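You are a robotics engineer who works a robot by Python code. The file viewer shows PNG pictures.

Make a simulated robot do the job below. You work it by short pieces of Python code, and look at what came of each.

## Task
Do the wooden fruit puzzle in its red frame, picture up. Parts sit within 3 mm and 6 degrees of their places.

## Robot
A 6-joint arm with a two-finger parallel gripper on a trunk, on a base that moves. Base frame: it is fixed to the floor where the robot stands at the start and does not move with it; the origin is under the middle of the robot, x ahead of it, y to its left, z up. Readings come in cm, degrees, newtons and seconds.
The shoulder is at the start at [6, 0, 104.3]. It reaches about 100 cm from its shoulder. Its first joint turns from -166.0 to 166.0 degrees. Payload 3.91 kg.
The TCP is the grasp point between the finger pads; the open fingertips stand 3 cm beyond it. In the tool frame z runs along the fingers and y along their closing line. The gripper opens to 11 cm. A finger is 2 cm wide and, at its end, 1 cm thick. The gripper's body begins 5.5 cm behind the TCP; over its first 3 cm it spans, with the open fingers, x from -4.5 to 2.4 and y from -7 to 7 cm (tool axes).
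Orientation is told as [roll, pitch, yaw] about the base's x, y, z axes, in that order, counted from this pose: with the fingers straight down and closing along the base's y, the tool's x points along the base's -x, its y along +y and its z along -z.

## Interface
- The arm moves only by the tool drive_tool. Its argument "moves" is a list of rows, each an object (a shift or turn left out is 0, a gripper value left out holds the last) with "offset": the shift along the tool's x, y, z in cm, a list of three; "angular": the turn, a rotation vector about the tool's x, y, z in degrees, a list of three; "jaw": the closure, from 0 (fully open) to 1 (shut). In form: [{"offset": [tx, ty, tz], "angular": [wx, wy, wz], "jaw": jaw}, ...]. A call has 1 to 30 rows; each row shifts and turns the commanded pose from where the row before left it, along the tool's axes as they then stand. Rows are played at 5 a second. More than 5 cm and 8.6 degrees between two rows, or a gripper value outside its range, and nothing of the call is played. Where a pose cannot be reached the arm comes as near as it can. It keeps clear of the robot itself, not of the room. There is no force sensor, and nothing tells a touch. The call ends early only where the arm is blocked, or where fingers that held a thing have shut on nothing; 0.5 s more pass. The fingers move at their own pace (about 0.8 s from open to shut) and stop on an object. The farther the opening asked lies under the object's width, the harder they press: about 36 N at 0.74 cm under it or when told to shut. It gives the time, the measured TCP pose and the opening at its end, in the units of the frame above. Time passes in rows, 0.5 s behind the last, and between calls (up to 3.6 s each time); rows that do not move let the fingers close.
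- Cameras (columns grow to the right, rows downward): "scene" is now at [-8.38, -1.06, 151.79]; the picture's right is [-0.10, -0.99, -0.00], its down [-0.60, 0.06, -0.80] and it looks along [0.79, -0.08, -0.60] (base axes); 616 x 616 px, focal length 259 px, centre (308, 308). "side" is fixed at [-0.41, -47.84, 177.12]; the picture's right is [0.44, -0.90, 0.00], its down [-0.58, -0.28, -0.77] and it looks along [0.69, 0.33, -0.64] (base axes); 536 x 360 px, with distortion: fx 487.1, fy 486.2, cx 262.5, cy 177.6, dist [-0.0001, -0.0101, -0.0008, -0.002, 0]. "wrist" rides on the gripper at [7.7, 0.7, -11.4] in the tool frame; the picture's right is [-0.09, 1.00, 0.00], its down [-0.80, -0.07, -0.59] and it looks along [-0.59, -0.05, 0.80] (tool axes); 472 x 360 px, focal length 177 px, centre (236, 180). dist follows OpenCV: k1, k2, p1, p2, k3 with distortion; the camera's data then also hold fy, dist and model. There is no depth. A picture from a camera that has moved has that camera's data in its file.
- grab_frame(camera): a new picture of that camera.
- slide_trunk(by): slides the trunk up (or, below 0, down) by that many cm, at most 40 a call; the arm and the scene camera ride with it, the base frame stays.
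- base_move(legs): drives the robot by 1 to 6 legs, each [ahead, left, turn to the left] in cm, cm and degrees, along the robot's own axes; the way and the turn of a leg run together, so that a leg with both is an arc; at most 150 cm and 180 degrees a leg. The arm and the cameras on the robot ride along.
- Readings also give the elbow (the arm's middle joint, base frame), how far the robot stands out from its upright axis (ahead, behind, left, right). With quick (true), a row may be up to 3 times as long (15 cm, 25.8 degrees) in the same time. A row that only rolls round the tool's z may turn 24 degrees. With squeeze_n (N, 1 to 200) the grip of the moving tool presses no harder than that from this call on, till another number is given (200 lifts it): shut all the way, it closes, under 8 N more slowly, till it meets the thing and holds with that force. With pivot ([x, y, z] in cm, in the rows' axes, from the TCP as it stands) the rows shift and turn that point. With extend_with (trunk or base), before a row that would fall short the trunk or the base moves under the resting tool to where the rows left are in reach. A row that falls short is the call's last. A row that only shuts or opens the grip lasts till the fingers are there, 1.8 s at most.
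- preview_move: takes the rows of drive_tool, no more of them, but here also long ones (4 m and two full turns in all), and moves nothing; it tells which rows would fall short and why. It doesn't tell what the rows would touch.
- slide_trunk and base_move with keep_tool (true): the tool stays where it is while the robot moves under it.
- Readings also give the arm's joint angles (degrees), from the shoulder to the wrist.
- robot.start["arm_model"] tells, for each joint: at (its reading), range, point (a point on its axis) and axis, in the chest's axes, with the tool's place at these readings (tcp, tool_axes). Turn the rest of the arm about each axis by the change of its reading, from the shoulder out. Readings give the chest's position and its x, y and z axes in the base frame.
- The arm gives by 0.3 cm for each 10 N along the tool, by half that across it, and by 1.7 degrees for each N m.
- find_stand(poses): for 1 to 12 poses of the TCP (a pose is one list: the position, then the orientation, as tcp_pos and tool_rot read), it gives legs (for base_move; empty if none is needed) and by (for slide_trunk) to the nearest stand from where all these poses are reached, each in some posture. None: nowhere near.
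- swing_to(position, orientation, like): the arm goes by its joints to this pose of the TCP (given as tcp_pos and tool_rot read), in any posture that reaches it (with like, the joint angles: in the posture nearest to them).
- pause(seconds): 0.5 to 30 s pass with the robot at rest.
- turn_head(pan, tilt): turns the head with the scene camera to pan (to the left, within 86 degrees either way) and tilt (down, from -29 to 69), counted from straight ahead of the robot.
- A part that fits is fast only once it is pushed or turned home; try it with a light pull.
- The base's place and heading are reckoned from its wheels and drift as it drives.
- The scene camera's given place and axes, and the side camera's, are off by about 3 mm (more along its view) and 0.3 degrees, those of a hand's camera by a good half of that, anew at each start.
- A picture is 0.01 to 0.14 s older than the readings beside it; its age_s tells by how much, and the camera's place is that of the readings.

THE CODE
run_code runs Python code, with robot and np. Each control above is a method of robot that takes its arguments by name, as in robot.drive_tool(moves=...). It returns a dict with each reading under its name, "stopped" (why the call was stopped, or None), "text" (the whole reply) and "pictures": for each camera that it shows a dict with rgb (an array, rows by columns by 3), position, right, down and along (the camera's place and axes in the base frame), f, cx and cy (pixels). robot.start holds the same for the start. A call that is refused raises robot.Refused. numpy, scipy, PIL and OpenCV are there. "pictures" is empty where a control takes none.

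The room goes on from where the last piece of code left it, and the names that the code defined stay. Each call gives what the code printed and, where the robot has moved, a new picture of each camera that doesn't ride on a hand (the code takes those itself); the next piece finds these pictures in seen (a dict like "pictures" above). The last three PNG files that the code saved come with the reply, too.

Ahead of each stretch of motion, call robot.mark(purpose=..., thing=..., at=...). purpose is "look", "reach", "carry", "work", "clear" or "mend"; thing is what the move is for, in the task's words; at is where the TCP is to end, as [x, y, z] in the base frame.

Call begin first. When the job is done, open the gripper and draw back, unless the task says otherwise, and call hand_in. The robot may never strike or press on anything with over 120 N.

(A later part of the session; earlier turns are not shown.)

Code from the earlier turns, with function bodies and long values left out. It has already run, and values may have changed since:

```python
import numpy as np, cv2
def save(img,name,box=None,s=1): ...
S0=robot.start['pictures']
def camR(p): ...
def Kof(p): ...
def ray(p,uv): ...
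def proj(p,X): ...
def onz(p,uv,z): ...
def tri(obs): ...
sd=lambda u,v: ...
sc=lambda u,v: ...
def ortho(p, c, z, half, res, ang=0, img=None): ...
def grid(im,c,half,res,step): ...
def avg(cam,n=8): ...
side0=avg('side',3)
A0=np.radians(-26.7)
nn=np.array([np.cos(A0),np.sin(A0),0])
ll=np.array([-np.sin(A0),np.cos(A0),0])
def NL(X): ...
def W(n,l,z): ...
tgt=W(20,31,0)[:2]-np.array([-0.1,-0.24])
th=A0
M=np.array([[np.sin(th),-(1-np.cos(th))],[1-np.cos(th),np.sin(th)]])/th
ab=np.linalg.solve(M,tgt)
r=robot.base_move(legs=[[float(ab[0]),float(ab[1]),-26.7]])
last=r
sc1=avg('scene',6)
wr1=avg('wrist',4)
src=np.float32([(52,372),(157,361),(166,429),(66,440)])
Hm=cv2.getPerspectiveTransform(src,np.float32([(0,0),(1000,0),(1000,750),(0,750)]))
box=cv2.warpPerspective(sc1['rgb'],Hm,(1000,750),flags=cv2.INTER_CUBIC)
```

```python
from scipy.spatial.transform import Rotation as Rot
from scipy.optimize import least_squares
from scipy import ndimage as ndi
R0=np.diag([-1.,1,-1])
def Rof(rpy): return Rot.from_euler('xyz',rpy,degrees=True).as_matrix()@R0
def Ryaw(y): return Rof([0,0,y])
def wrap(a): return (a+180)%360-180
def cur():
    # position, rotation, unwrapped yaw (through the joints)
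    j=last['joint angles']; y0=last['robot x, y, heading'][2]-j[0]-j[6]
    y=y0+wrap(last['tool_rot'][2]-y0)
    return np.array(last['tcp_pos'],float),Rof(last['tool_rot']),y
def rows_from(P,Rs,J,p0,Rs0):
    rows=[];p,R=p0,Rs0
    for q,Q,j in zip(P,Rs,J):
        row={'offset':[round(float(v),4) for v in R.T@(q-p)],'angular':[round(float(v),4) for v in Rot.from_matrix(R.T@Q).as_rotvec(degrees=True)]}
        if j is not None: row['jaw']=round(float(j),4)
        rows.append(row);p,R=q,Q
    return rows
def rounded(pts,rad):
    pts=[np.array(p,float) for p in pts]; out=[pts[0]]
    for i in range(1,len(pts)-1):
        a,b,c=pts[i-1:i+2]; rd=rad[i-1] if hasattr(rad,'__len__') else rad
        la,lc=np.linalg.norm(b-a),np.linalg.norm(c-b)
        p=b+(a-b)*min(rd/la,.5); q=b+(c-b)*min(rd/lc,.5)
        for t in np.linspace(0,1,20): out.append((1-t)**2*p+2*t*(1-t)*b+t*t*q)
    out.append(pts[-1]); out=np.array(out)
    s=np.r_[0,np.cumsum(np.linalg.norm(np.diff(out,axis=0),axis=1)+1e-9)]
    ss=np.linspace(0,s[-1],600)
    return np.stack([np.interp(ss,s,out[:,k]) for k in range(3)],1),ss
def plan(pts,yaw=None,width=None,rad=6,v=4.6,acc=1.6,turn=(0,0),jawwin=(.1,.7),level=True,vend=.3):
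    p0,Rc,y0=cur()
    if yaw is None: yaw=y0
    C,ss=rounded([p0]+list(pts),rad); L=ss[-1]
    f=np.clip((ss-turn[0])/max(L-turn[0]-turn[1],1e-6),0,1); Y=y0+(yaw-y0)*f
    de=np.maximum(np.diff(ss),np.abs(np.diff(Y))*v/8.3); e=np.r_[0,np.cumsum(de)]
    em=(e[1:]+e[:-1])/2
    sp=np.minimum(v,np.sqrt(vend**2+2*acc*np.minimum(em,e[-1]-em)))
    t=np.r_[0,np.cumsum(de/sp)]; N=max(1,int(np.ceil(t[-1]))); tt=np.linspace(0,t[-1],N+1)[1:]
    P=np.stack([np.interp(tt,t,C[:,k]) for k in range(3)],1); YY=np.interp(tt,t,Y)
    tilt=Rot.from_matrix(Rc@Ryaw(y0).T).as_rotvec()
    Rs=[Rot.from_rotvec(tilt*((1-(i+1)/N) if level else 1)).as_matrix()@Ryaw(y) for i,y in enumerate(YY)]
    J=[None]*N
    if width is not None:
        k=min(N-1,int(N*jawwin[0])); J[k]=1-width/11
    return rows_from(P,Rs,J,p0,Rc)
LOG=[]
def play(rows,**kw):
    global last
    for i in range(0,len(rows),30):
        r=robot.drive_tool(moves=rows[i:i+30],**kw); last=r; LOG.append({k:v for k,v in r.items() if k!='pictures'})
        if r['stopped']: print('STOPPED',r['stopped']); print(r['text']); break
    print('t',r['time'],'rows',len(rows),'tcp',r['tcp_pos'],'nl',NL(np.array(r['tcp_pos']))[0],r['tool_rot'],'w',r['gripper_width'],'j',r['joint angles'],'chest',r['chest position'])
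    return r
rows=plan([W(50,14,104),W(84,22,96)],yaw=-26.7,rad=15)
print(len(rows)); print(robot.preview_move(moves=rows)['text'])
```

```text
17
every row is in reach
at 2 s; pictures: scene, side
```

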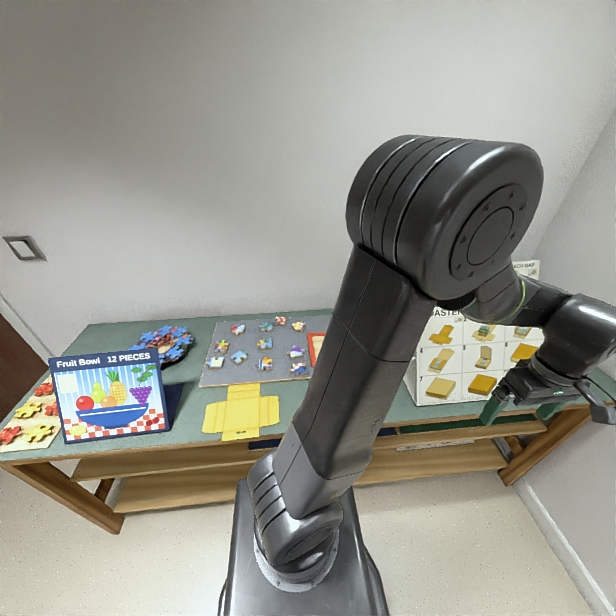

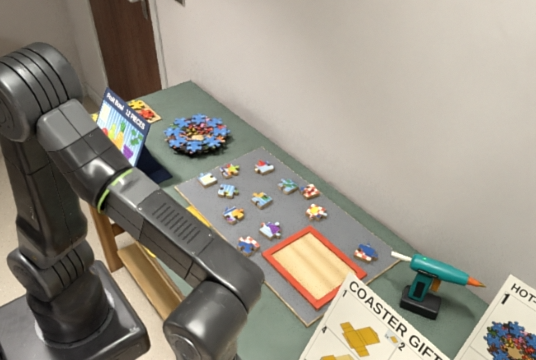

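```python
def mark(pu,th,at): robot.mark(purpose=pu,thing=th,at=[round(float(v),2) for v in at])
mark('reach','wooden fruit puzzle piece (lemon corner)',W(93,27,84))
play(rows)
VIEWS={}
def look(name,n=6):
    p=avg('wrist',n); p['tcp']=np.array(last['tcp_pos']); p['rot']=list(last['tool_rot']); p['w']=last['gripper_width']; p['j']=list(last['joint angles']); VIEWS[name]=p; return p
v=look('over')
save(v['rgb'],'a.png',(0,0,472,260),3.2)
save(ortho(v,W(85,27,0),81.5,(28,18),27,-26.7),'b.png')
print({k:x for k,x in v.items() if k not in('rgb','f32')})
```

```text
t 6.9 rows 17 tcp [84.99, -18.05, 96.07] nl [84.  22.1 96.1] [0.1, 0.0, -26.8] w 10.99 j [2.7, 47.3, 0.0, 68.9, 0.1, 63.7, -2.7] chest [32.21, 18.97, 104.22]
{'position': array([ 78.6 , -14.08, 107.51]), 'right': array([5.275e-01, 8.496e-01, 7.000e-04]), 'down': array([ 0.6835, -0.4248,  0.5936]), 'along': array([ 0.5046, -0.3126, -0.8047]), 'f': 177.0, 'cx': 236.0, 'cy': 180.0, 'age_s': 0.047, 'sd': 2.959629535675049, 'tcp': array([ 84.99, -18.05,  96.07]), 'rot': [0.1, 0.0, -26.8], 'w': 10.99, 'j': [2.7, 47.3, 0.0, 68.9, 0.1, 63.7, -2.7]}
at 7 s; pictures: scene, side, a.png, b.png
```

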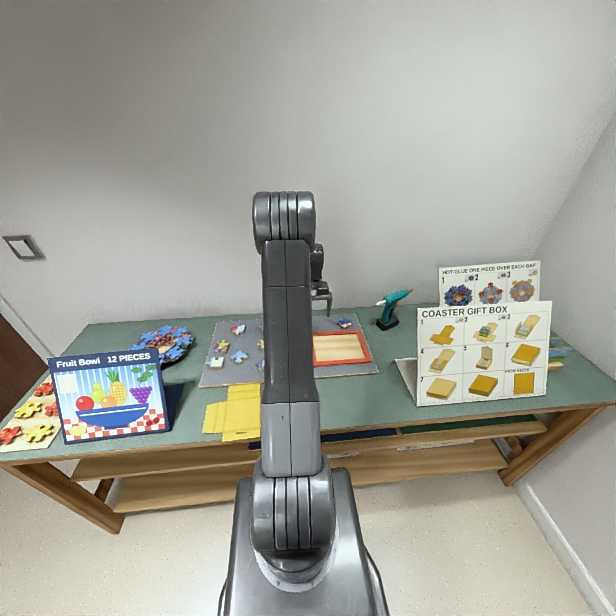

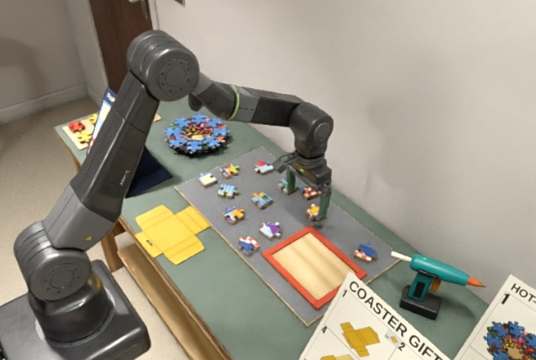

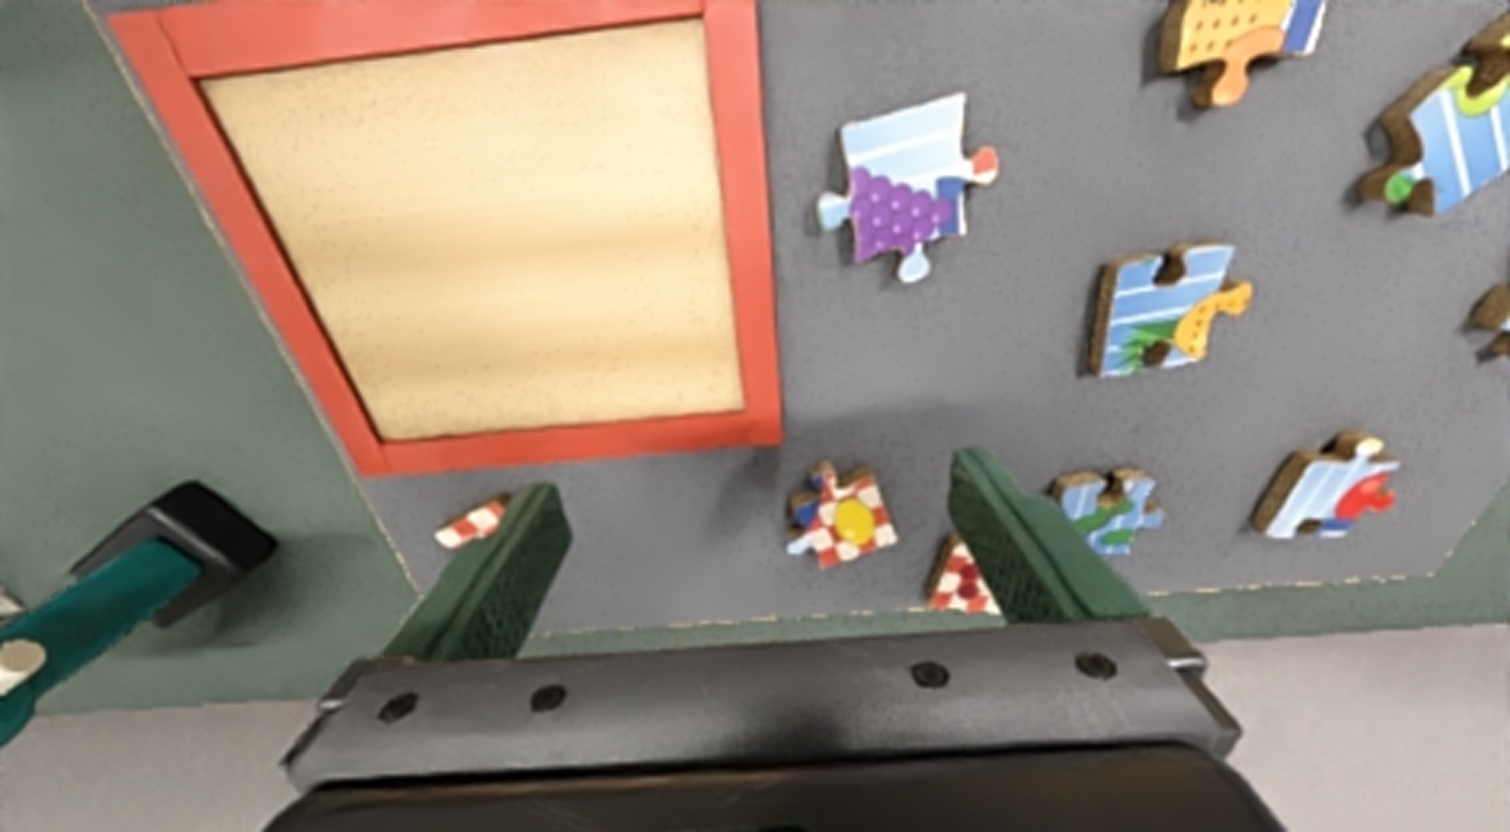

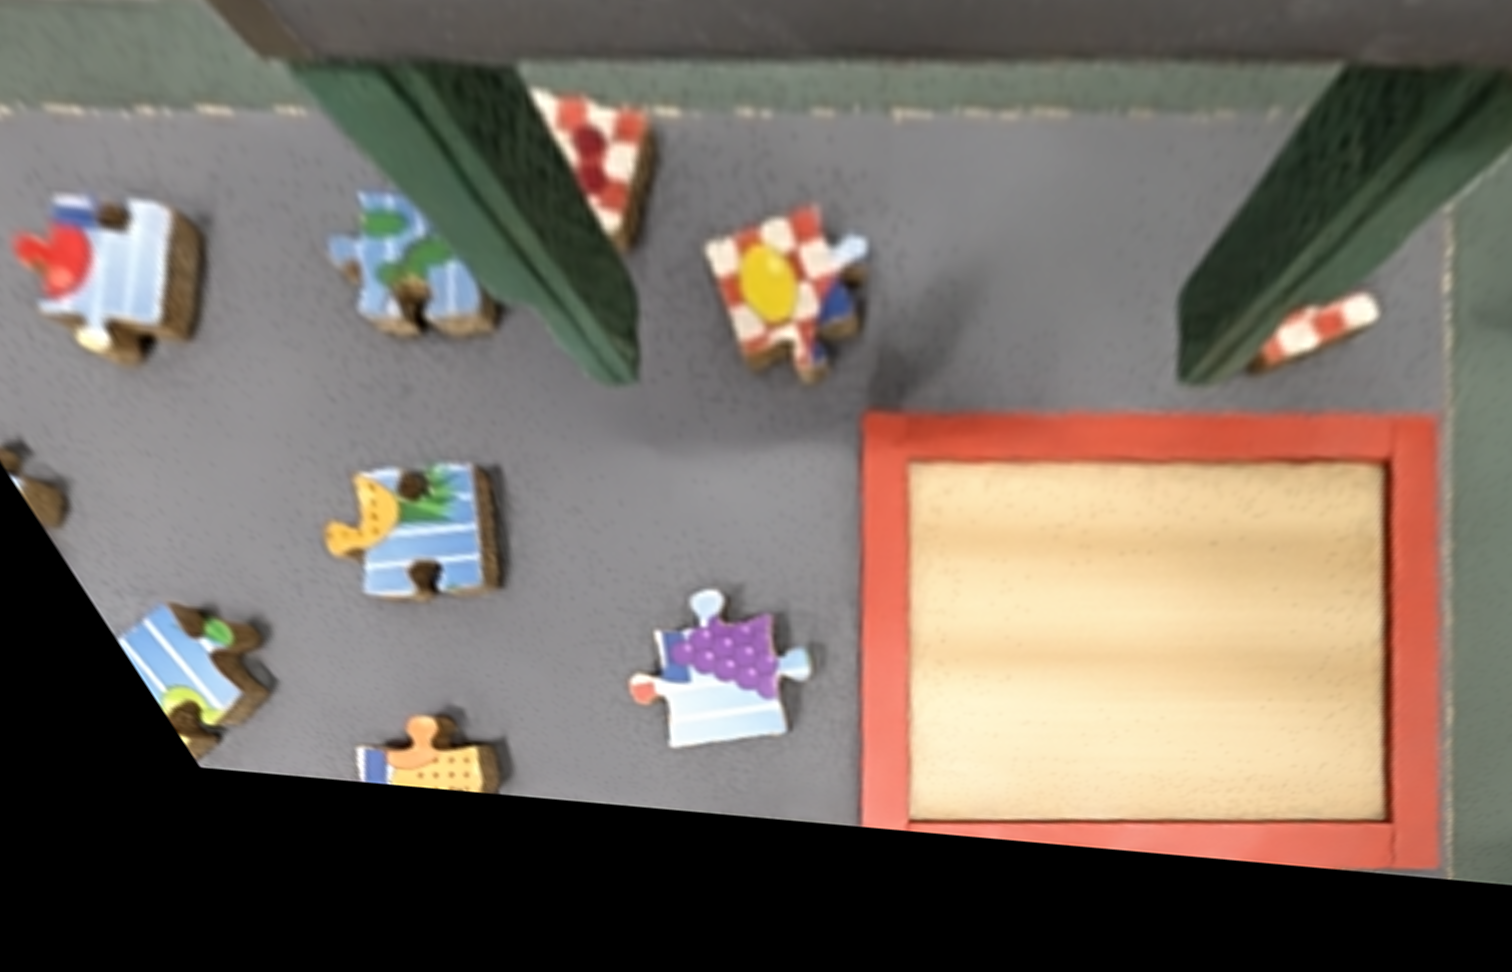

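```python
ps=[robot.grab_frame(camera='wrist')['pictures']['wrist'] for i in range(8)]
g0=cv2.cvtColor(ps[0]['rgb'],cv2.COLOR_RGB2GRAY).astype(np.float32)[:140]
for p in ps:
    g=cv2.cvtColor(p['rgb'],cv2.COLOR_RGB2GRAY).astype(np.float32)[:140]
    print(p['position'],p['along'],p['age_s'],g.mean().round(1),np.round(cv2.phaseCorrelate(g0.copy(),g.copy())[0],3),(g-g0).std().round(2))
v=look('over',10); print(v['sd'])
save(v['rgb'],'a.png',(245,20,405,125),9)
save(v['rgb'],'b.png',(130,130,380,210),6)
save(v['rgb'],'c.png',(25,0,135,80),12)
```

```text
[ 78.6  -14.08 107.51] [ 0.5046 -0.3126 -0.8047] 0.047 157.7 [0. 0.] 0.0
[ 78.6  -14.08 107.51] [ 0.5046 -0.3126 -0.8047] 0.047 160.2 [-0.006  0.034] 1.97
[ 78.6  -14.08 107.51] [ 0.5046 -0.3126 -0.8047] 0.047 163.9 [0.006 0.025] 2.44
[ 78.6  -14.08 107.51] [ 0.5046 -0.3126 -0.8047] 0.047 161.1 [-0.003  0.034] 2.05
[ 78.6  -14.08 107.51] [ 0.5046 -0.3126 -0.8047] 0.047 162.4 [0.012 0.032] 2.17
[ 78.6  -14.08 107.51] [ 0.5046 -0.3126 -0.8047] 0.047 172.2 [-0.013  0.021] 3.48
[ 78.6  -14.08 107.51] [ 0.5046 -0.3126 -0.8047] 0.047 169.7 [-0.009  0.025] 3.04
[ 78.6  -14.08 107.51] [ 0.5046 -0.3126 -0.8047] 0.047 155.8 [-0.003  0.011] 1.48
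3.754011392593384
at 7 s; pictures: a.png, b.png, c.png
```

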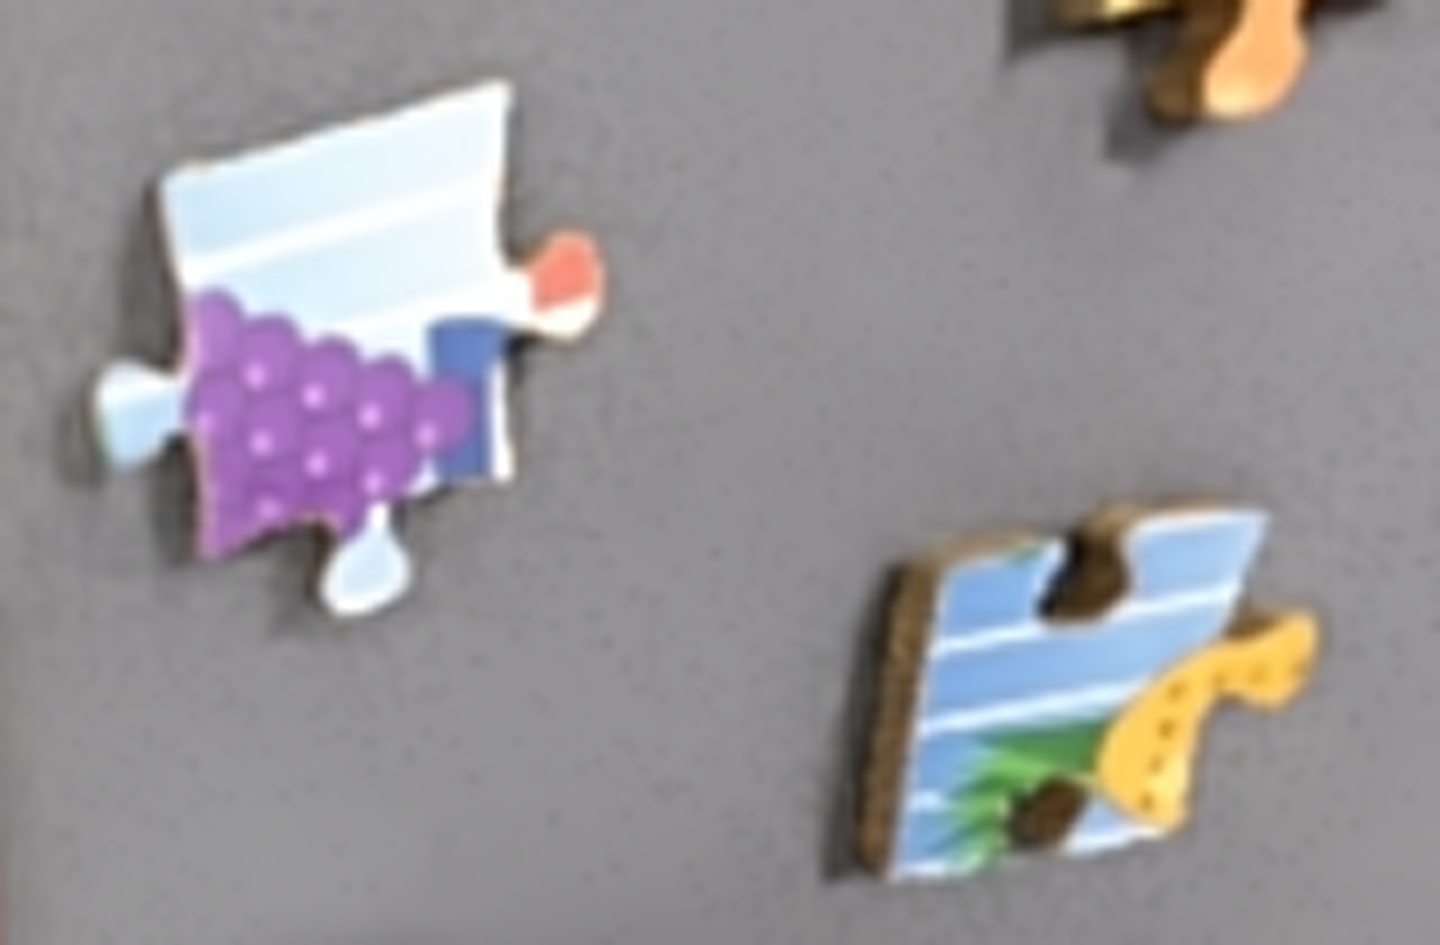

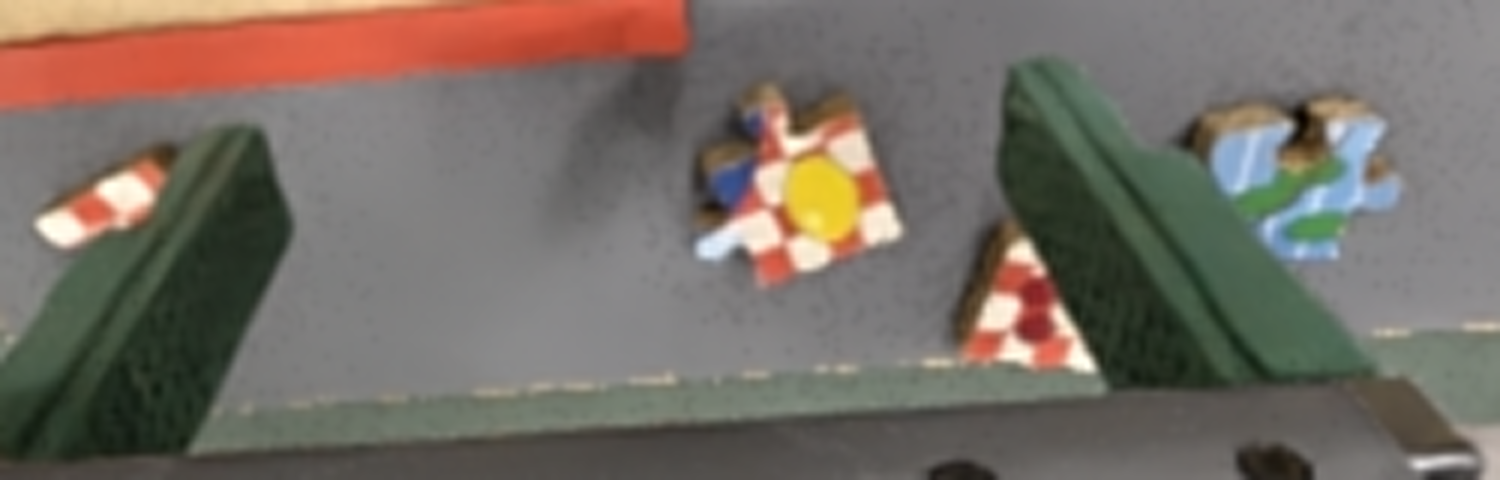

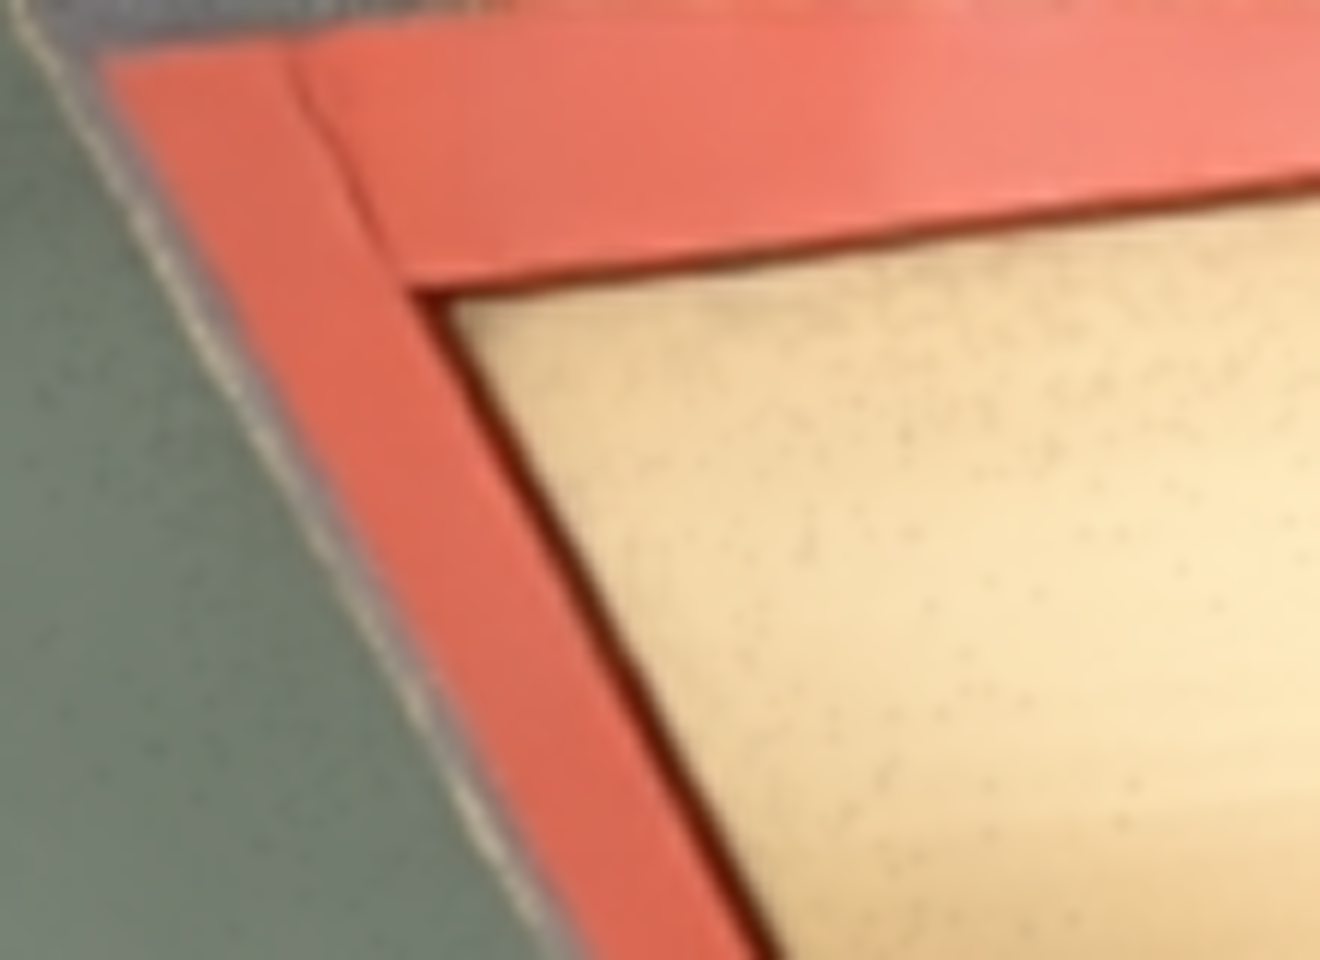

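```python
sc2=avg('scene',4); side2=avg('side',4)
print('glue stick',NL(tri([(side2,(392.5,253.5)),(sc2,(376,305)),(v,(6,206))])[0]),tri([(side2,(392.5,253.5)),(sc2,(376,305)),(v,(6,206))])[1])
print('board',NL(tri([(side2,(349.5,271.5)),(sc2,(418,307.5))])[0]))
# fingertips in tool frame
Rt=Rof(v['rot']); 
def intool(p,uv,y):
    r=ray(p,uv)@Rt; o=Rt.T@(p['position']-p['tcp']); return o+r*((y-o[1])/r[:,1])[:,None]
f6=lambda u,w:(130+(u+.5)/6-.5,130+(w+.5)/6-.5)
print(np.round(intool(v,[f6(1008,72),f6(1000,130),f6(1000,175),f6(1110,385),f6(1235,385),f6(1045,135)],5.5),2))
print(np.round(intool(v,[f6(260,127),f6(280,180),f6(293,225),f6(190,450),f6(60,450),f6(230,180)],-5.5),2))
def updir(phi): a=np.radians(-26.7+phi); return np.array([np.cos(a),np.sin(a),0])
g=W(92.6,26.13,87.3)+0.57*updir(-72.3)
rows=plan([g],yaw=-26.7+17.7,width=7.3,v=3)
play(rows)
v=look('h20')
save(v['rgb'],'a.png',(0,0,472,260),3.2)
save(ortho(v,W(92,27,0),81.5,(16,9),45,-26.7),'b.png')
```

```text
glue stick [[87.9 -3.1 93.7]] [array([-1.13,  1.54]), array([ 0.12, -1.26]), array([ 2.31, -0.43])]
board [[ 68.4  -7.2 106.4]]
[[ 0.51  5.5   3.13]
 [-0.46  5.5   3.16]
 [-1.09  5.5   2.89]
 [-1.2   5.5  -1.91]
 [ 0.74  5.5  -4.14]
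 [ 0.42  5.5   1.32]]
[[ 0.82 -5.5   2.64]
 [-0.12 -5.5   2.72]
 [-0.89 -5.5   2.65]
 [-1.02 -5.5  -2.21]
 [ 0.8  -5.5  -4.07]
 [ 0.77 -5.5   1.17]]
t 8.5 rows 6 tcp [94.5, -18.86, 87.27] nl [92.9 25.6 87.3] [-0.1, 0.1, -8.8] w 7.3 j [-0.7, 63.3, 0.0, 52.5, -0.1, 64.1, -17.1] chest [32.26, 18.96, 104.23]
at 8 s; pictures: scene, side, a.png, b.png
```

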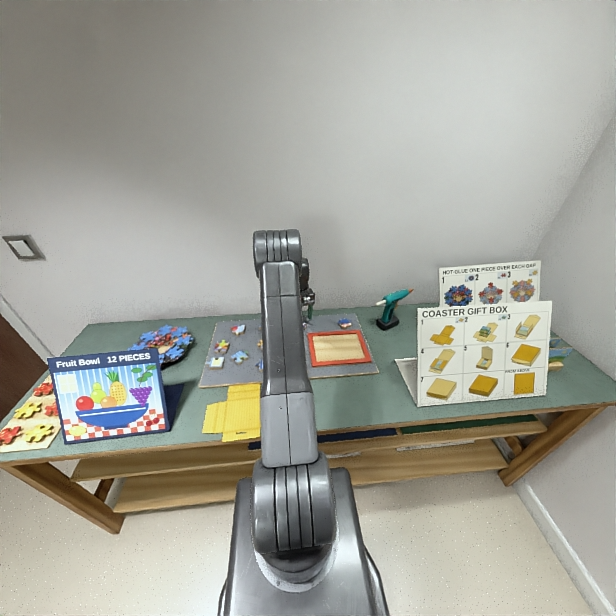

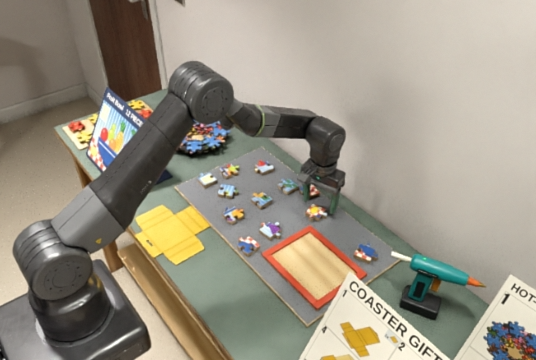

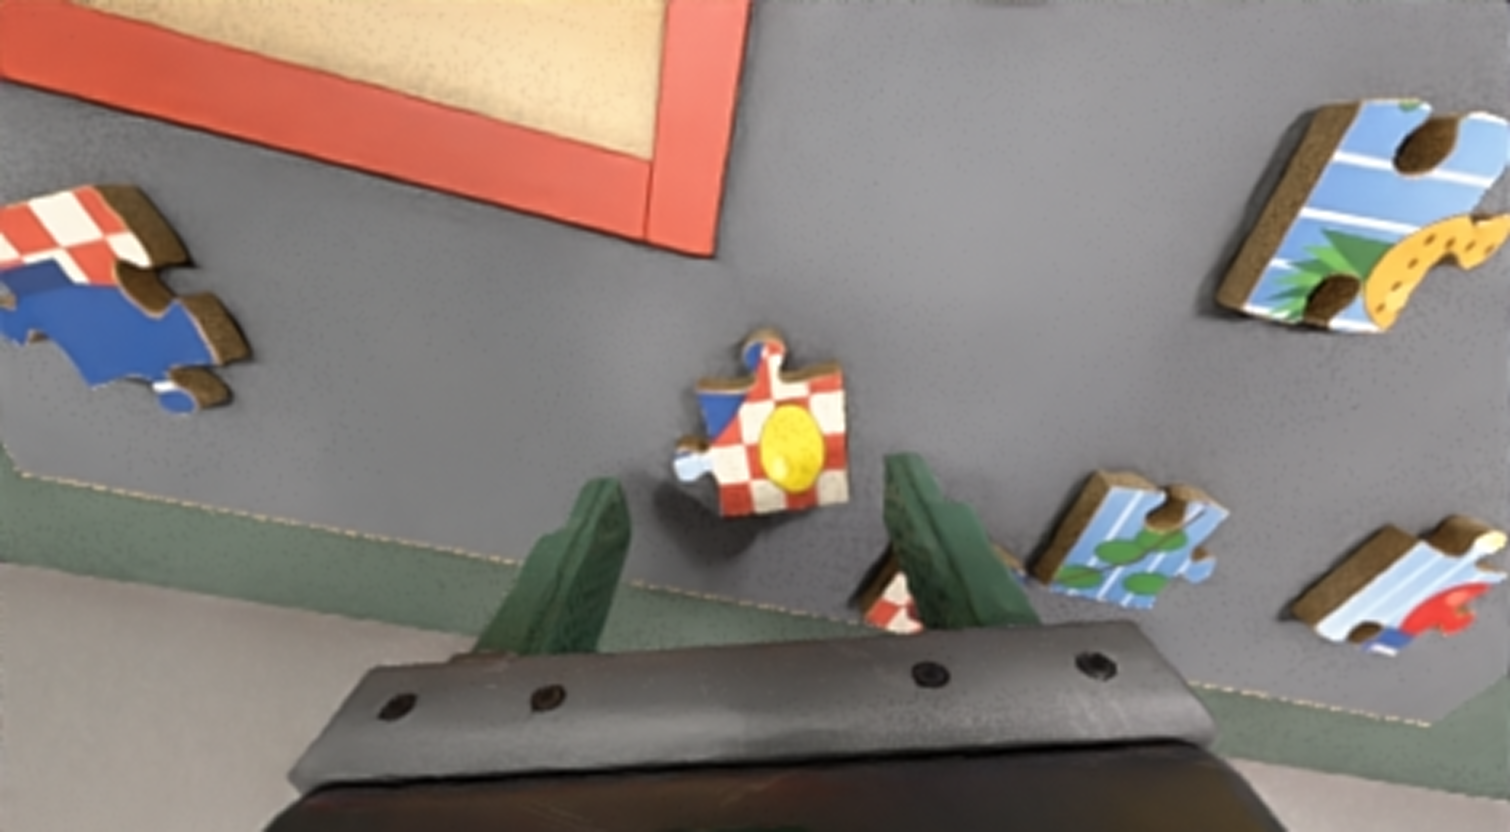

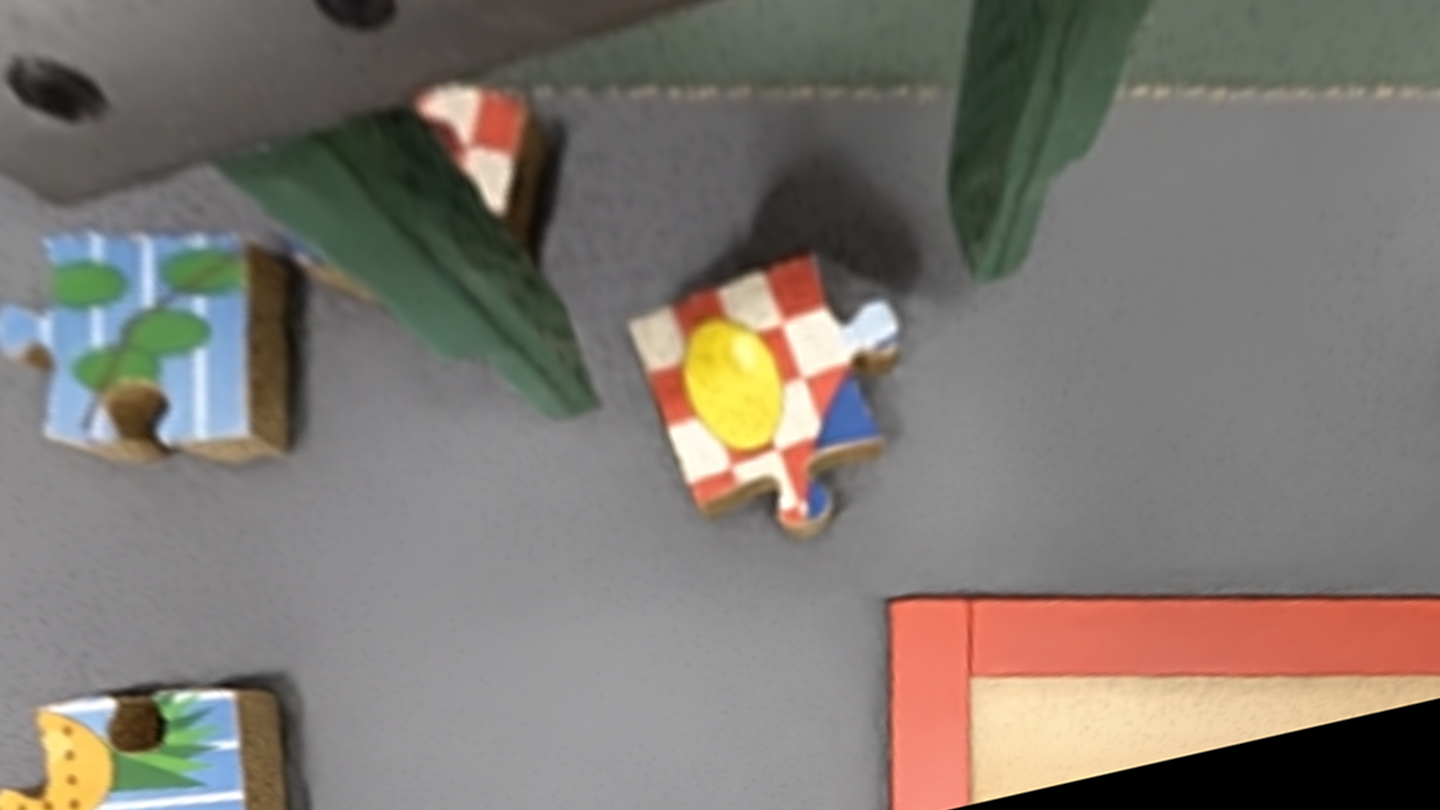

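```python
# nominal camera in tool
v0=VIEWS['over']; 
Rtc0=Rot.from_matrix(np.array([Rof(p['rot']).T@camR(p) for p in VIEWS.values()])).mean().as_matrix()
ttc0=np.mean([(camR(p)@Rtc0.T).T@(p['position']-p['tcp']) for p in VIEWS.values()],0); print(Rtc0,ttc0)
HE=np.zeros(8)  # dt (tool), drot (tool, deg), df, k1
def cam(p,he=None,d=None):
    he=HE if he is None else he
    Rc=camR(p); Rt=Rc@Rtc0.T
    pos=p['position']+Rt@he[:3]; R=Rt@Rot.from_rotvec(he[3:6],degrees=True).as_matrix()@Rtc0
    if d is not None:
        D=Rot.from_rotvec(d[3:],degrees=True).as_matrix(); R=D@R; pos=p['tcp']+D@(pos-p['tcp'])+d[:3]
    return dict(position=pos,right=R[:,0],down=R[:,1],along=R[:,2],f=177+he[6],cx=235.5,cy=179.5,dist=np.array([he[7],0,0,0,0]),rgb=p['rgb'],f32=p['f32'])
def samp(img,uv):
    m=uv.astype(np.float32)
    if m.ndim==2: return cv2.remap(img,m[:,None,0],m[:,None,1],cv2.INTER_CUBIC)[:,0]
    return cv2.remap(img,m[...,0],m[...,1],cv2.INTER_CUBIC)
def gripmask(p):
    # True where the gripper hides the picture
    c=cam(p); Rt=camR(p)@Rtc0.T; m=np.zeros((360,472),np.uint8)
    cv2.fillPoly(m,[np.int32([(110,203),(365,190),(392,230),(450,320),(450,360),(20,360),(30,310),(85,235)])],1)
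    h=p['w']/2
    for s in(1,-1):
        pts=[(x,s*y,3.05) for x in(-.9,.9) for y in(h-.03,h+1.05)]+[(x,s*y,2.2) for x in(-1.1,1.05) for y in(h-.03,h+1.1)]+[(x,s*y,0.3) for x in(-1.1,1.05) for y in(h-.03,h+1.8)]+[(x,s*y,-5.5) for x in(-1.1,1.05) for y in(h-.03,h+1.8)]
        uv=proj(c,p['tcp']+np.array(pts)@Rt.T); cv2.fillConvexPoly(m,cv2.convexHull(np.round(uv).astype(np.int32)),1)
    m=cv2.dilate(m,np.ones((3,3),np.uint8)); m[:2]=1;m[:,:2]=1;m[:,-2:]=1
    return m>0
def visible(mask,uv):
    u=np.round(uv).astype(int); ok=(u[...,0]>=0)&(u[...,0]<472)&(u[...,1]>=0)&(u[...,1]<360)
    o=np.zeros(ok.shape,bool); o[ok]=~mask[u[ok][:,1],u[ok][:,0]]; return o
# frame coordinates: X right, Y up (away)
def FR_(F):
    a=np.radians(F['yaw']); return np.array([[np.sin(a),np.cos(a),0],[-np.cos(a),np.sin(a),0],[0,0,1]])
def f2w(F,P): return np.asarray(P,float)@FR_(F).T+np.array([F['x'],F['y'],F['z']])
def w2f(F,P): return (np.asarray(P,float)-np.array([F['x'],F['y'],F['z']]))@FR_(F)
f32_=lambda u,w:((u+.5)/3.2-.5,(w+.5)/3.2-.5)
c0,c1=cam(VIEWS['over']),cam(VIEWS['h20'])
for n,a,b in[('outer',(782,443),(715,256)),('inner',(745,408),(652,160)),('lemon c',(897,541),(849,502)),('lemon d',(822,569),(723,517)),('pine top',(1116,263),(1362,102)),('pine top2',(1099,376),(1243,311)),('pine bot',(1104,265),(1312,110)),('pine bot2',(1088,368),(1217,300))]:
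    X,e=tri([(c0,f32_(*a)),(c1,f32_(*b))]); print(n,np.round([X@nn,X@ll,X[2]],2),e)
for z in (80.6,80.8,81):
    X=onz(c0,[f32_(745,408),f32_(381,443),f32_(188,77),f32_(703,14)],z); print(z,np.linalg.norm(X-np.roll(X,-1,0),axis=1),X.mean(0))
```

```text
[[-8.81648765e-02 -8.01278972e-01 -5.91759210e-01]
 [ 9.96105761e-01 -7.06123684e-02 -5.27939994e-02]
 [ 5.17202220e-04 -5.94109335e-01  8.04384131e-01]] [  7.59308589   0.6986875  -11.37338253]
outer [87.63 23.22 81.83] [array([ 0.95, -0.25]), array([-1.81, -0.12])]
inner [85.98 21.46 81.29] [array([ 0.04, -0.02]), array([-0.09,  0.01])]
lemon c [93.31 28.78 82.6 ] [array([0.3 , 0.14]), array([-0.41, -0.34])]
lemon d [95.1  24.93 82.09] [array([ 0.6, -0.1]), array([-1.  , -0.09])]
pine top [81.28 36.99 81.85] [array([0.89, 0.46]), array([-1.21, -1.23])]
pine top2 [85.65 37.22 82.27] [array([0.46, 0.34]), array([-0.56, -0.73])]
pine bot [81.45 36.98 80.72] [array([-0.14, -0.06]), array([0.19, 0.17])]
pine bot2 [85.6  37.21 81.2 ] [array([0.31, 0.21]), array([-0.37, -0.45])]
80.6 [18.4236868  13.95550659 18.58364116 13.76639253] [ 76.35819593 -24.82369034  80.6       ]
80.8 [18.28675862 13.85178673 18.44552417 13.6640782 ] [ 76.37485742 -24.74384128  80.8       ]
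81 [18.14983044 13.74806687 18.30740718 13.56176387] [ 76.39151891 -24.66399223  81.        ]
at 8 s; pictures: none, as the robot has not moved
```

```python
# edge signs: H[(r,c)] between (r,c) and (r+1,c): +1 knob points up ; V[(r,c)] between (r,c),(r,c+1): +1 knob points right
SG={('H',0,0):1,('H',0,1):1,('H',0,2):-1,('H',0,3):1,('H',1,0):1,('H',1,1):1,('H',1,2):-1,('H',1,3):-1,
    ('V',0,0):1,('V',0,1):1,('V',0,2):-1,('V',1,0):1,('V',1,1):-1,('V',1,2):-1,('V',2,0):1,('V',2,1):1,('V',2,2):1}
EP={k:np.array([0,0,0,0,0,.1]) for k in SG}
G=dict(pitch=4.45,inset=0.07,th=1.3,ztop=81.9,a=8.98,b=6.75,rim=1.75,depth=.4)
F=dict(x=76.4,y=-24.6,z=81.2,yaw=-26.7)
def bez(P,n):
    t=((np.arange(n)+.5)/n)[:,None]
    B=(1-t)**3*P[0]+3*(1-t)**2*t*P[1]+3*(1-t)*t*t*P[2]+t**3*P[3]
    D=(1-t)**2*(P[1]-P[0])+2*(1-t)*t*(P[2]-P[1])+t*t*(P[3]-P[2])
    return B,D/np.linalg.norm(D,axis=1,keepdims=True)
def curve(q,n=16):
    a,b,c,d,e,t=q
    P=np.array([(0,0),(.2,a),(.5+b+d,-t+c),(.5-t+b,t+c),(.5-2*t+b-d,3*t+c),(.5+2*t+b-d,3*t+c),(.5+t+b,t+c),(.5+b+d,-t+c),(.8,e),(1,0)])
    o=[bez(P[i:i+4],n) for i in(0,3,6)]
    return np.vstack([x[0] for x in o]),np.vstack([x[1] for x in o])
def ekeys(k):
    r,c=k; return [('H',r-1,c),('V',r,c),('H',r,c),('V',r,c-1)]   # T R B L
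def outline(k,EP_=None,G_=None,n=16):
    EP_=EP_ or EP; G_=G_ or G; p=G_['pitch']; P=[];N=[];Sd=[]
    for i,ek in enumerate(ekeys(k)):
        if ek in SG:
            B,D=curve(EP_[ek],n); B=B*[1,SG[ek]];D=D*[1,SG[ek]]; B=B[1:-1];D=D[1:-1]
        else:
            m=int(n*1.75); B=np.c_[np.linspace(.07,.93,m),np.zeros(m)]; D=np.tile([1.,0],(m,1))
        s=1 if i<2 else -1
        Nn=np.c_[-D[:,1],D[:,0]]*s; B=(B+[-.5,.5*s])*p
        if i%2: B=B[:,::-1];Nn=Nn[:,::-1]
        P.append(B-G_['inset']*Nn);N.append(Nn);Sd.append(np.full(len(B),i))
    return np.vstack(P),np.vstack(N),np.concatenate(Sd)
def place(P,N,pose):
    # pose x,y,z,yaw(of the picture's up)
    R=FR_({'yaw':pose[3]}); return np.c_[P,np.zeros(len(P))]@R.T+np.array(pose[:3]),np.c_[N,np.zeros(len(N))]@R.T
def frame_outline(G_=None):
    G_=G_ or G; P=[];N=[];Sd=[]
    for o in(0,1):
        a,b=G_['a']+o*G_['rim'],G_['b']+o*G_['rim']; s=1 if o else -1
        for i,(nx,ny) in enumerate([(0,1),(1,0),(0,-1),(-1,0)]):
            t=np.linspace(-.96,.96,60 if ny else 45)
            P.append(np.c_[t*a,np.full(len(t),ny*b)] if ny else np.c_[np.full(len(t),nx*a),t*b]); N.append(np.tile([nx*s,ny*s],(len(t),1)));Sd.append(np.full(len(t),i+4*o))
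    return np.vstack(P),np.vstack(N).astype(float),np.concatenate(Sd)
def imnormal(c,X,N):
    uv=proj(c,X); T=np.cross(N,[0,0,1.]); t=proj(c,X+.01*T)-uv; t/=np.linalg.norm(t,axis=1,keepdims=True)
    n=np.c_[-t[:,1],t[:,0]]; sg=np.sign(((proj(c,X+.01*N)-uv)*n).sum(1)); return uv,n*sg[:,None]
def feat(p):
    if 'ft' not in p:
        y=cv2.cvtColor(p['f32']/255,cv2.COLOR_RGB2YCrCb)*255; p['ft']=(y*[1,1.3,1.3]).astype(np.float32)
    return p['ft']
def edges(p,c,X,N,win,th,mask=None):
    uv,n=imnormal(c,X,N); s=np.arange(-win-1,win+1.01,.25)
    pr=samp(feat(p),uv[:,None]+n[:,None]*s[None,:,None])
    g=np.linalg.norm(ndi.gaussian_filter1d(pr,1.5,axis=1,order=1,mode='nearest'),axis=2)*4
    pk=np.zeros_like(g,bool); pk[:,1:-1]=(g[:,1:-1]>=g[:,:-2])&(g[:,1:-1]>g[:,2:])
    sc=np.minimum(g,45)*pk*np.exp(-.5*(s/(win*.7))**2)*(np.abs(s)<=win); i=np.clip(sc.argmax(1),1,len(s)-2); I=np.arange(len(i))
    a,b,d=g[I,i-1],g[I,i],g[I,i+1]; off=s[i]+.25*np.clip(.5*(a-d)/(a-2*b+d-1e-9),-1,1)
    m=gripmask(p) if mask is None else mask
    ok=(sc.max(1)>0)&(b>9)&visible(m,uv+n*1.5)&visible(m,uv-n*1.5)&(((X-c['position'])@c['along'])>1)
    wall=((proj(c,X-[0,0,th])-uv)*n).sum(1)
    w=np.minimum(b/30,1)*np.where((wall>.3)&(wall<2),.4,1)
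    return dict(uv=uv+n*off[:,None],n=n,ok=ok,w=w,off=off,wall=wall)
def fitpose(p,k,pose,wins=(5,3,2,1.5),free=(0,1,3),c=None,mask=None,sides=None):
    c=c or cam(p,d=p.get('d')); pose=np.array(pose,float); free=list(free)
    P,N,Sd=frame_outline() if k=='F' else outline(k); m=gripmask(p) if mask is None else mask
    for win in wins:
        e=edges(p,c,*place(P,N,pose),win,G['depth'] if k=='F' else G['th'],m); ok=e['ok']
        if sides is not None: ok&=np.isin(Sd,sides)
        if ok.sum()<15: return pose,None,e
        def f(x):
            q=pose.copy();q[free]=x
            return ((proj(c,place(P[ok],N[ok],q)[0])-e['uv'][ok])*e['n'][ok]).sum(1)*e['w'][ok]
        s=least_squares(f,pose[free],loss='soft_l1',f_scale=.3); pose[free]=s.x
    return pose,(int(ok.sum()),round(float(np.sqrt(np.mean(s.fun**2))),2)),e
def tile(p,k,pose,e=None,res=55,half=4.2,c=None):
    c=c or cam(p,d=p.get('d')); im=ortho(c,pose[:2],pose[2],half,res,pose[3]).copy()
    P,N,Sd=outline(k,n=30)
    for x,y in P: cv2.circle(im,(int(((x+half)*res-.5)*8),int(((half-y)*res-.5)*8)),8,(255,0,255),-1,cv2.LINE_AA,3)
    if e is not None and e['ok'].any():
        Q=w2f(dict(zip(('x','y','z','yaw'),pose)),onz(c,e['uv'][e['ok']],pose[2]))
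        for x,y,_ in Q: cv2.circle(im,(int(((x+half)*res-.5)*8),int(((half-y)*res-.5)*8)),8,(0,255,0),-1,cv2.LINE_AA,3)
    cv2.putText(im,str(k),(3,15),0,.5,(255,255,0),1); return im
def sheet(ts,name,nc=3):
    while len(ts)%nc: ts.append(np.zeros_like(ts[0]))
    save(np.vstack([np.hstack(ts[i:i+nc]) for i in range(0,len(ts),nc)]),name)
def o27(u,w,phi):
    X=W(103-w/27,55-u/27,81.5); X=onz(c0,proj(VIEWS['over'],X),G['ztop'])[0]; return np.r_[X,-26.7+phi]
PP={(2,0):o27(779.5,281,-71),(1,3):o27(720,682,-82),(0,2):o27(416,529,-86),(0,3):o27(418,252,0),(1,0):o27(105,258,174)}
PP[(2,1)]=np.r_[onz(c1,f32_(95,290),G['ztop'])[0],-26.7+22]
ts=[]
for vn,k in [('over',(1,3)),('over',(0,2)),('over',(1,0)),('h20',(2,0)),('h20',(0,2)),('h20',(0,3)),('h20',(2,1)),('h20',(1,0)),('over',(2,0))]:
    q,st,e=fitpose(VIEWS[vn],k,PP[k]); print(vn,k,np.round(q,2),st); ts.append(tile(VIEWS[vn],k,q,e)); PP[k]=q
sheet(ts,'a.png')
```

```text
over (1, 3) [  82.21   -9.7    81.9  -108.46] (157, 0.51)
over (0, 2) [  92.1    -2.33   81.9  -110.25] (166, 0.56)
over (1, 0) [106.05   3.45  81.9  145.53] (162, 0.41)
h20 (2, 0) [ 94.37 -18.11  81.9  -95.28] (147, 0.51)
h20 (0, 2) [  92.15   -2.18   81.9  -110.89] (150, 0.62)
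h20 (0, 3) [101.14  -6.7   81.9  -30.03] (130, 0.57)
h20 (2, 1) [ 85.68 -35.    81.9   -2.77] (130, 0.49)
h20 (1, 0) [106.06   3.64  81.9  145.6 ] (160, 0.46)
over (2, 0) [ 94.35 -18.21  81.9  -95.06] (146, 0.44)
at 8 s; pictures: a.png
```

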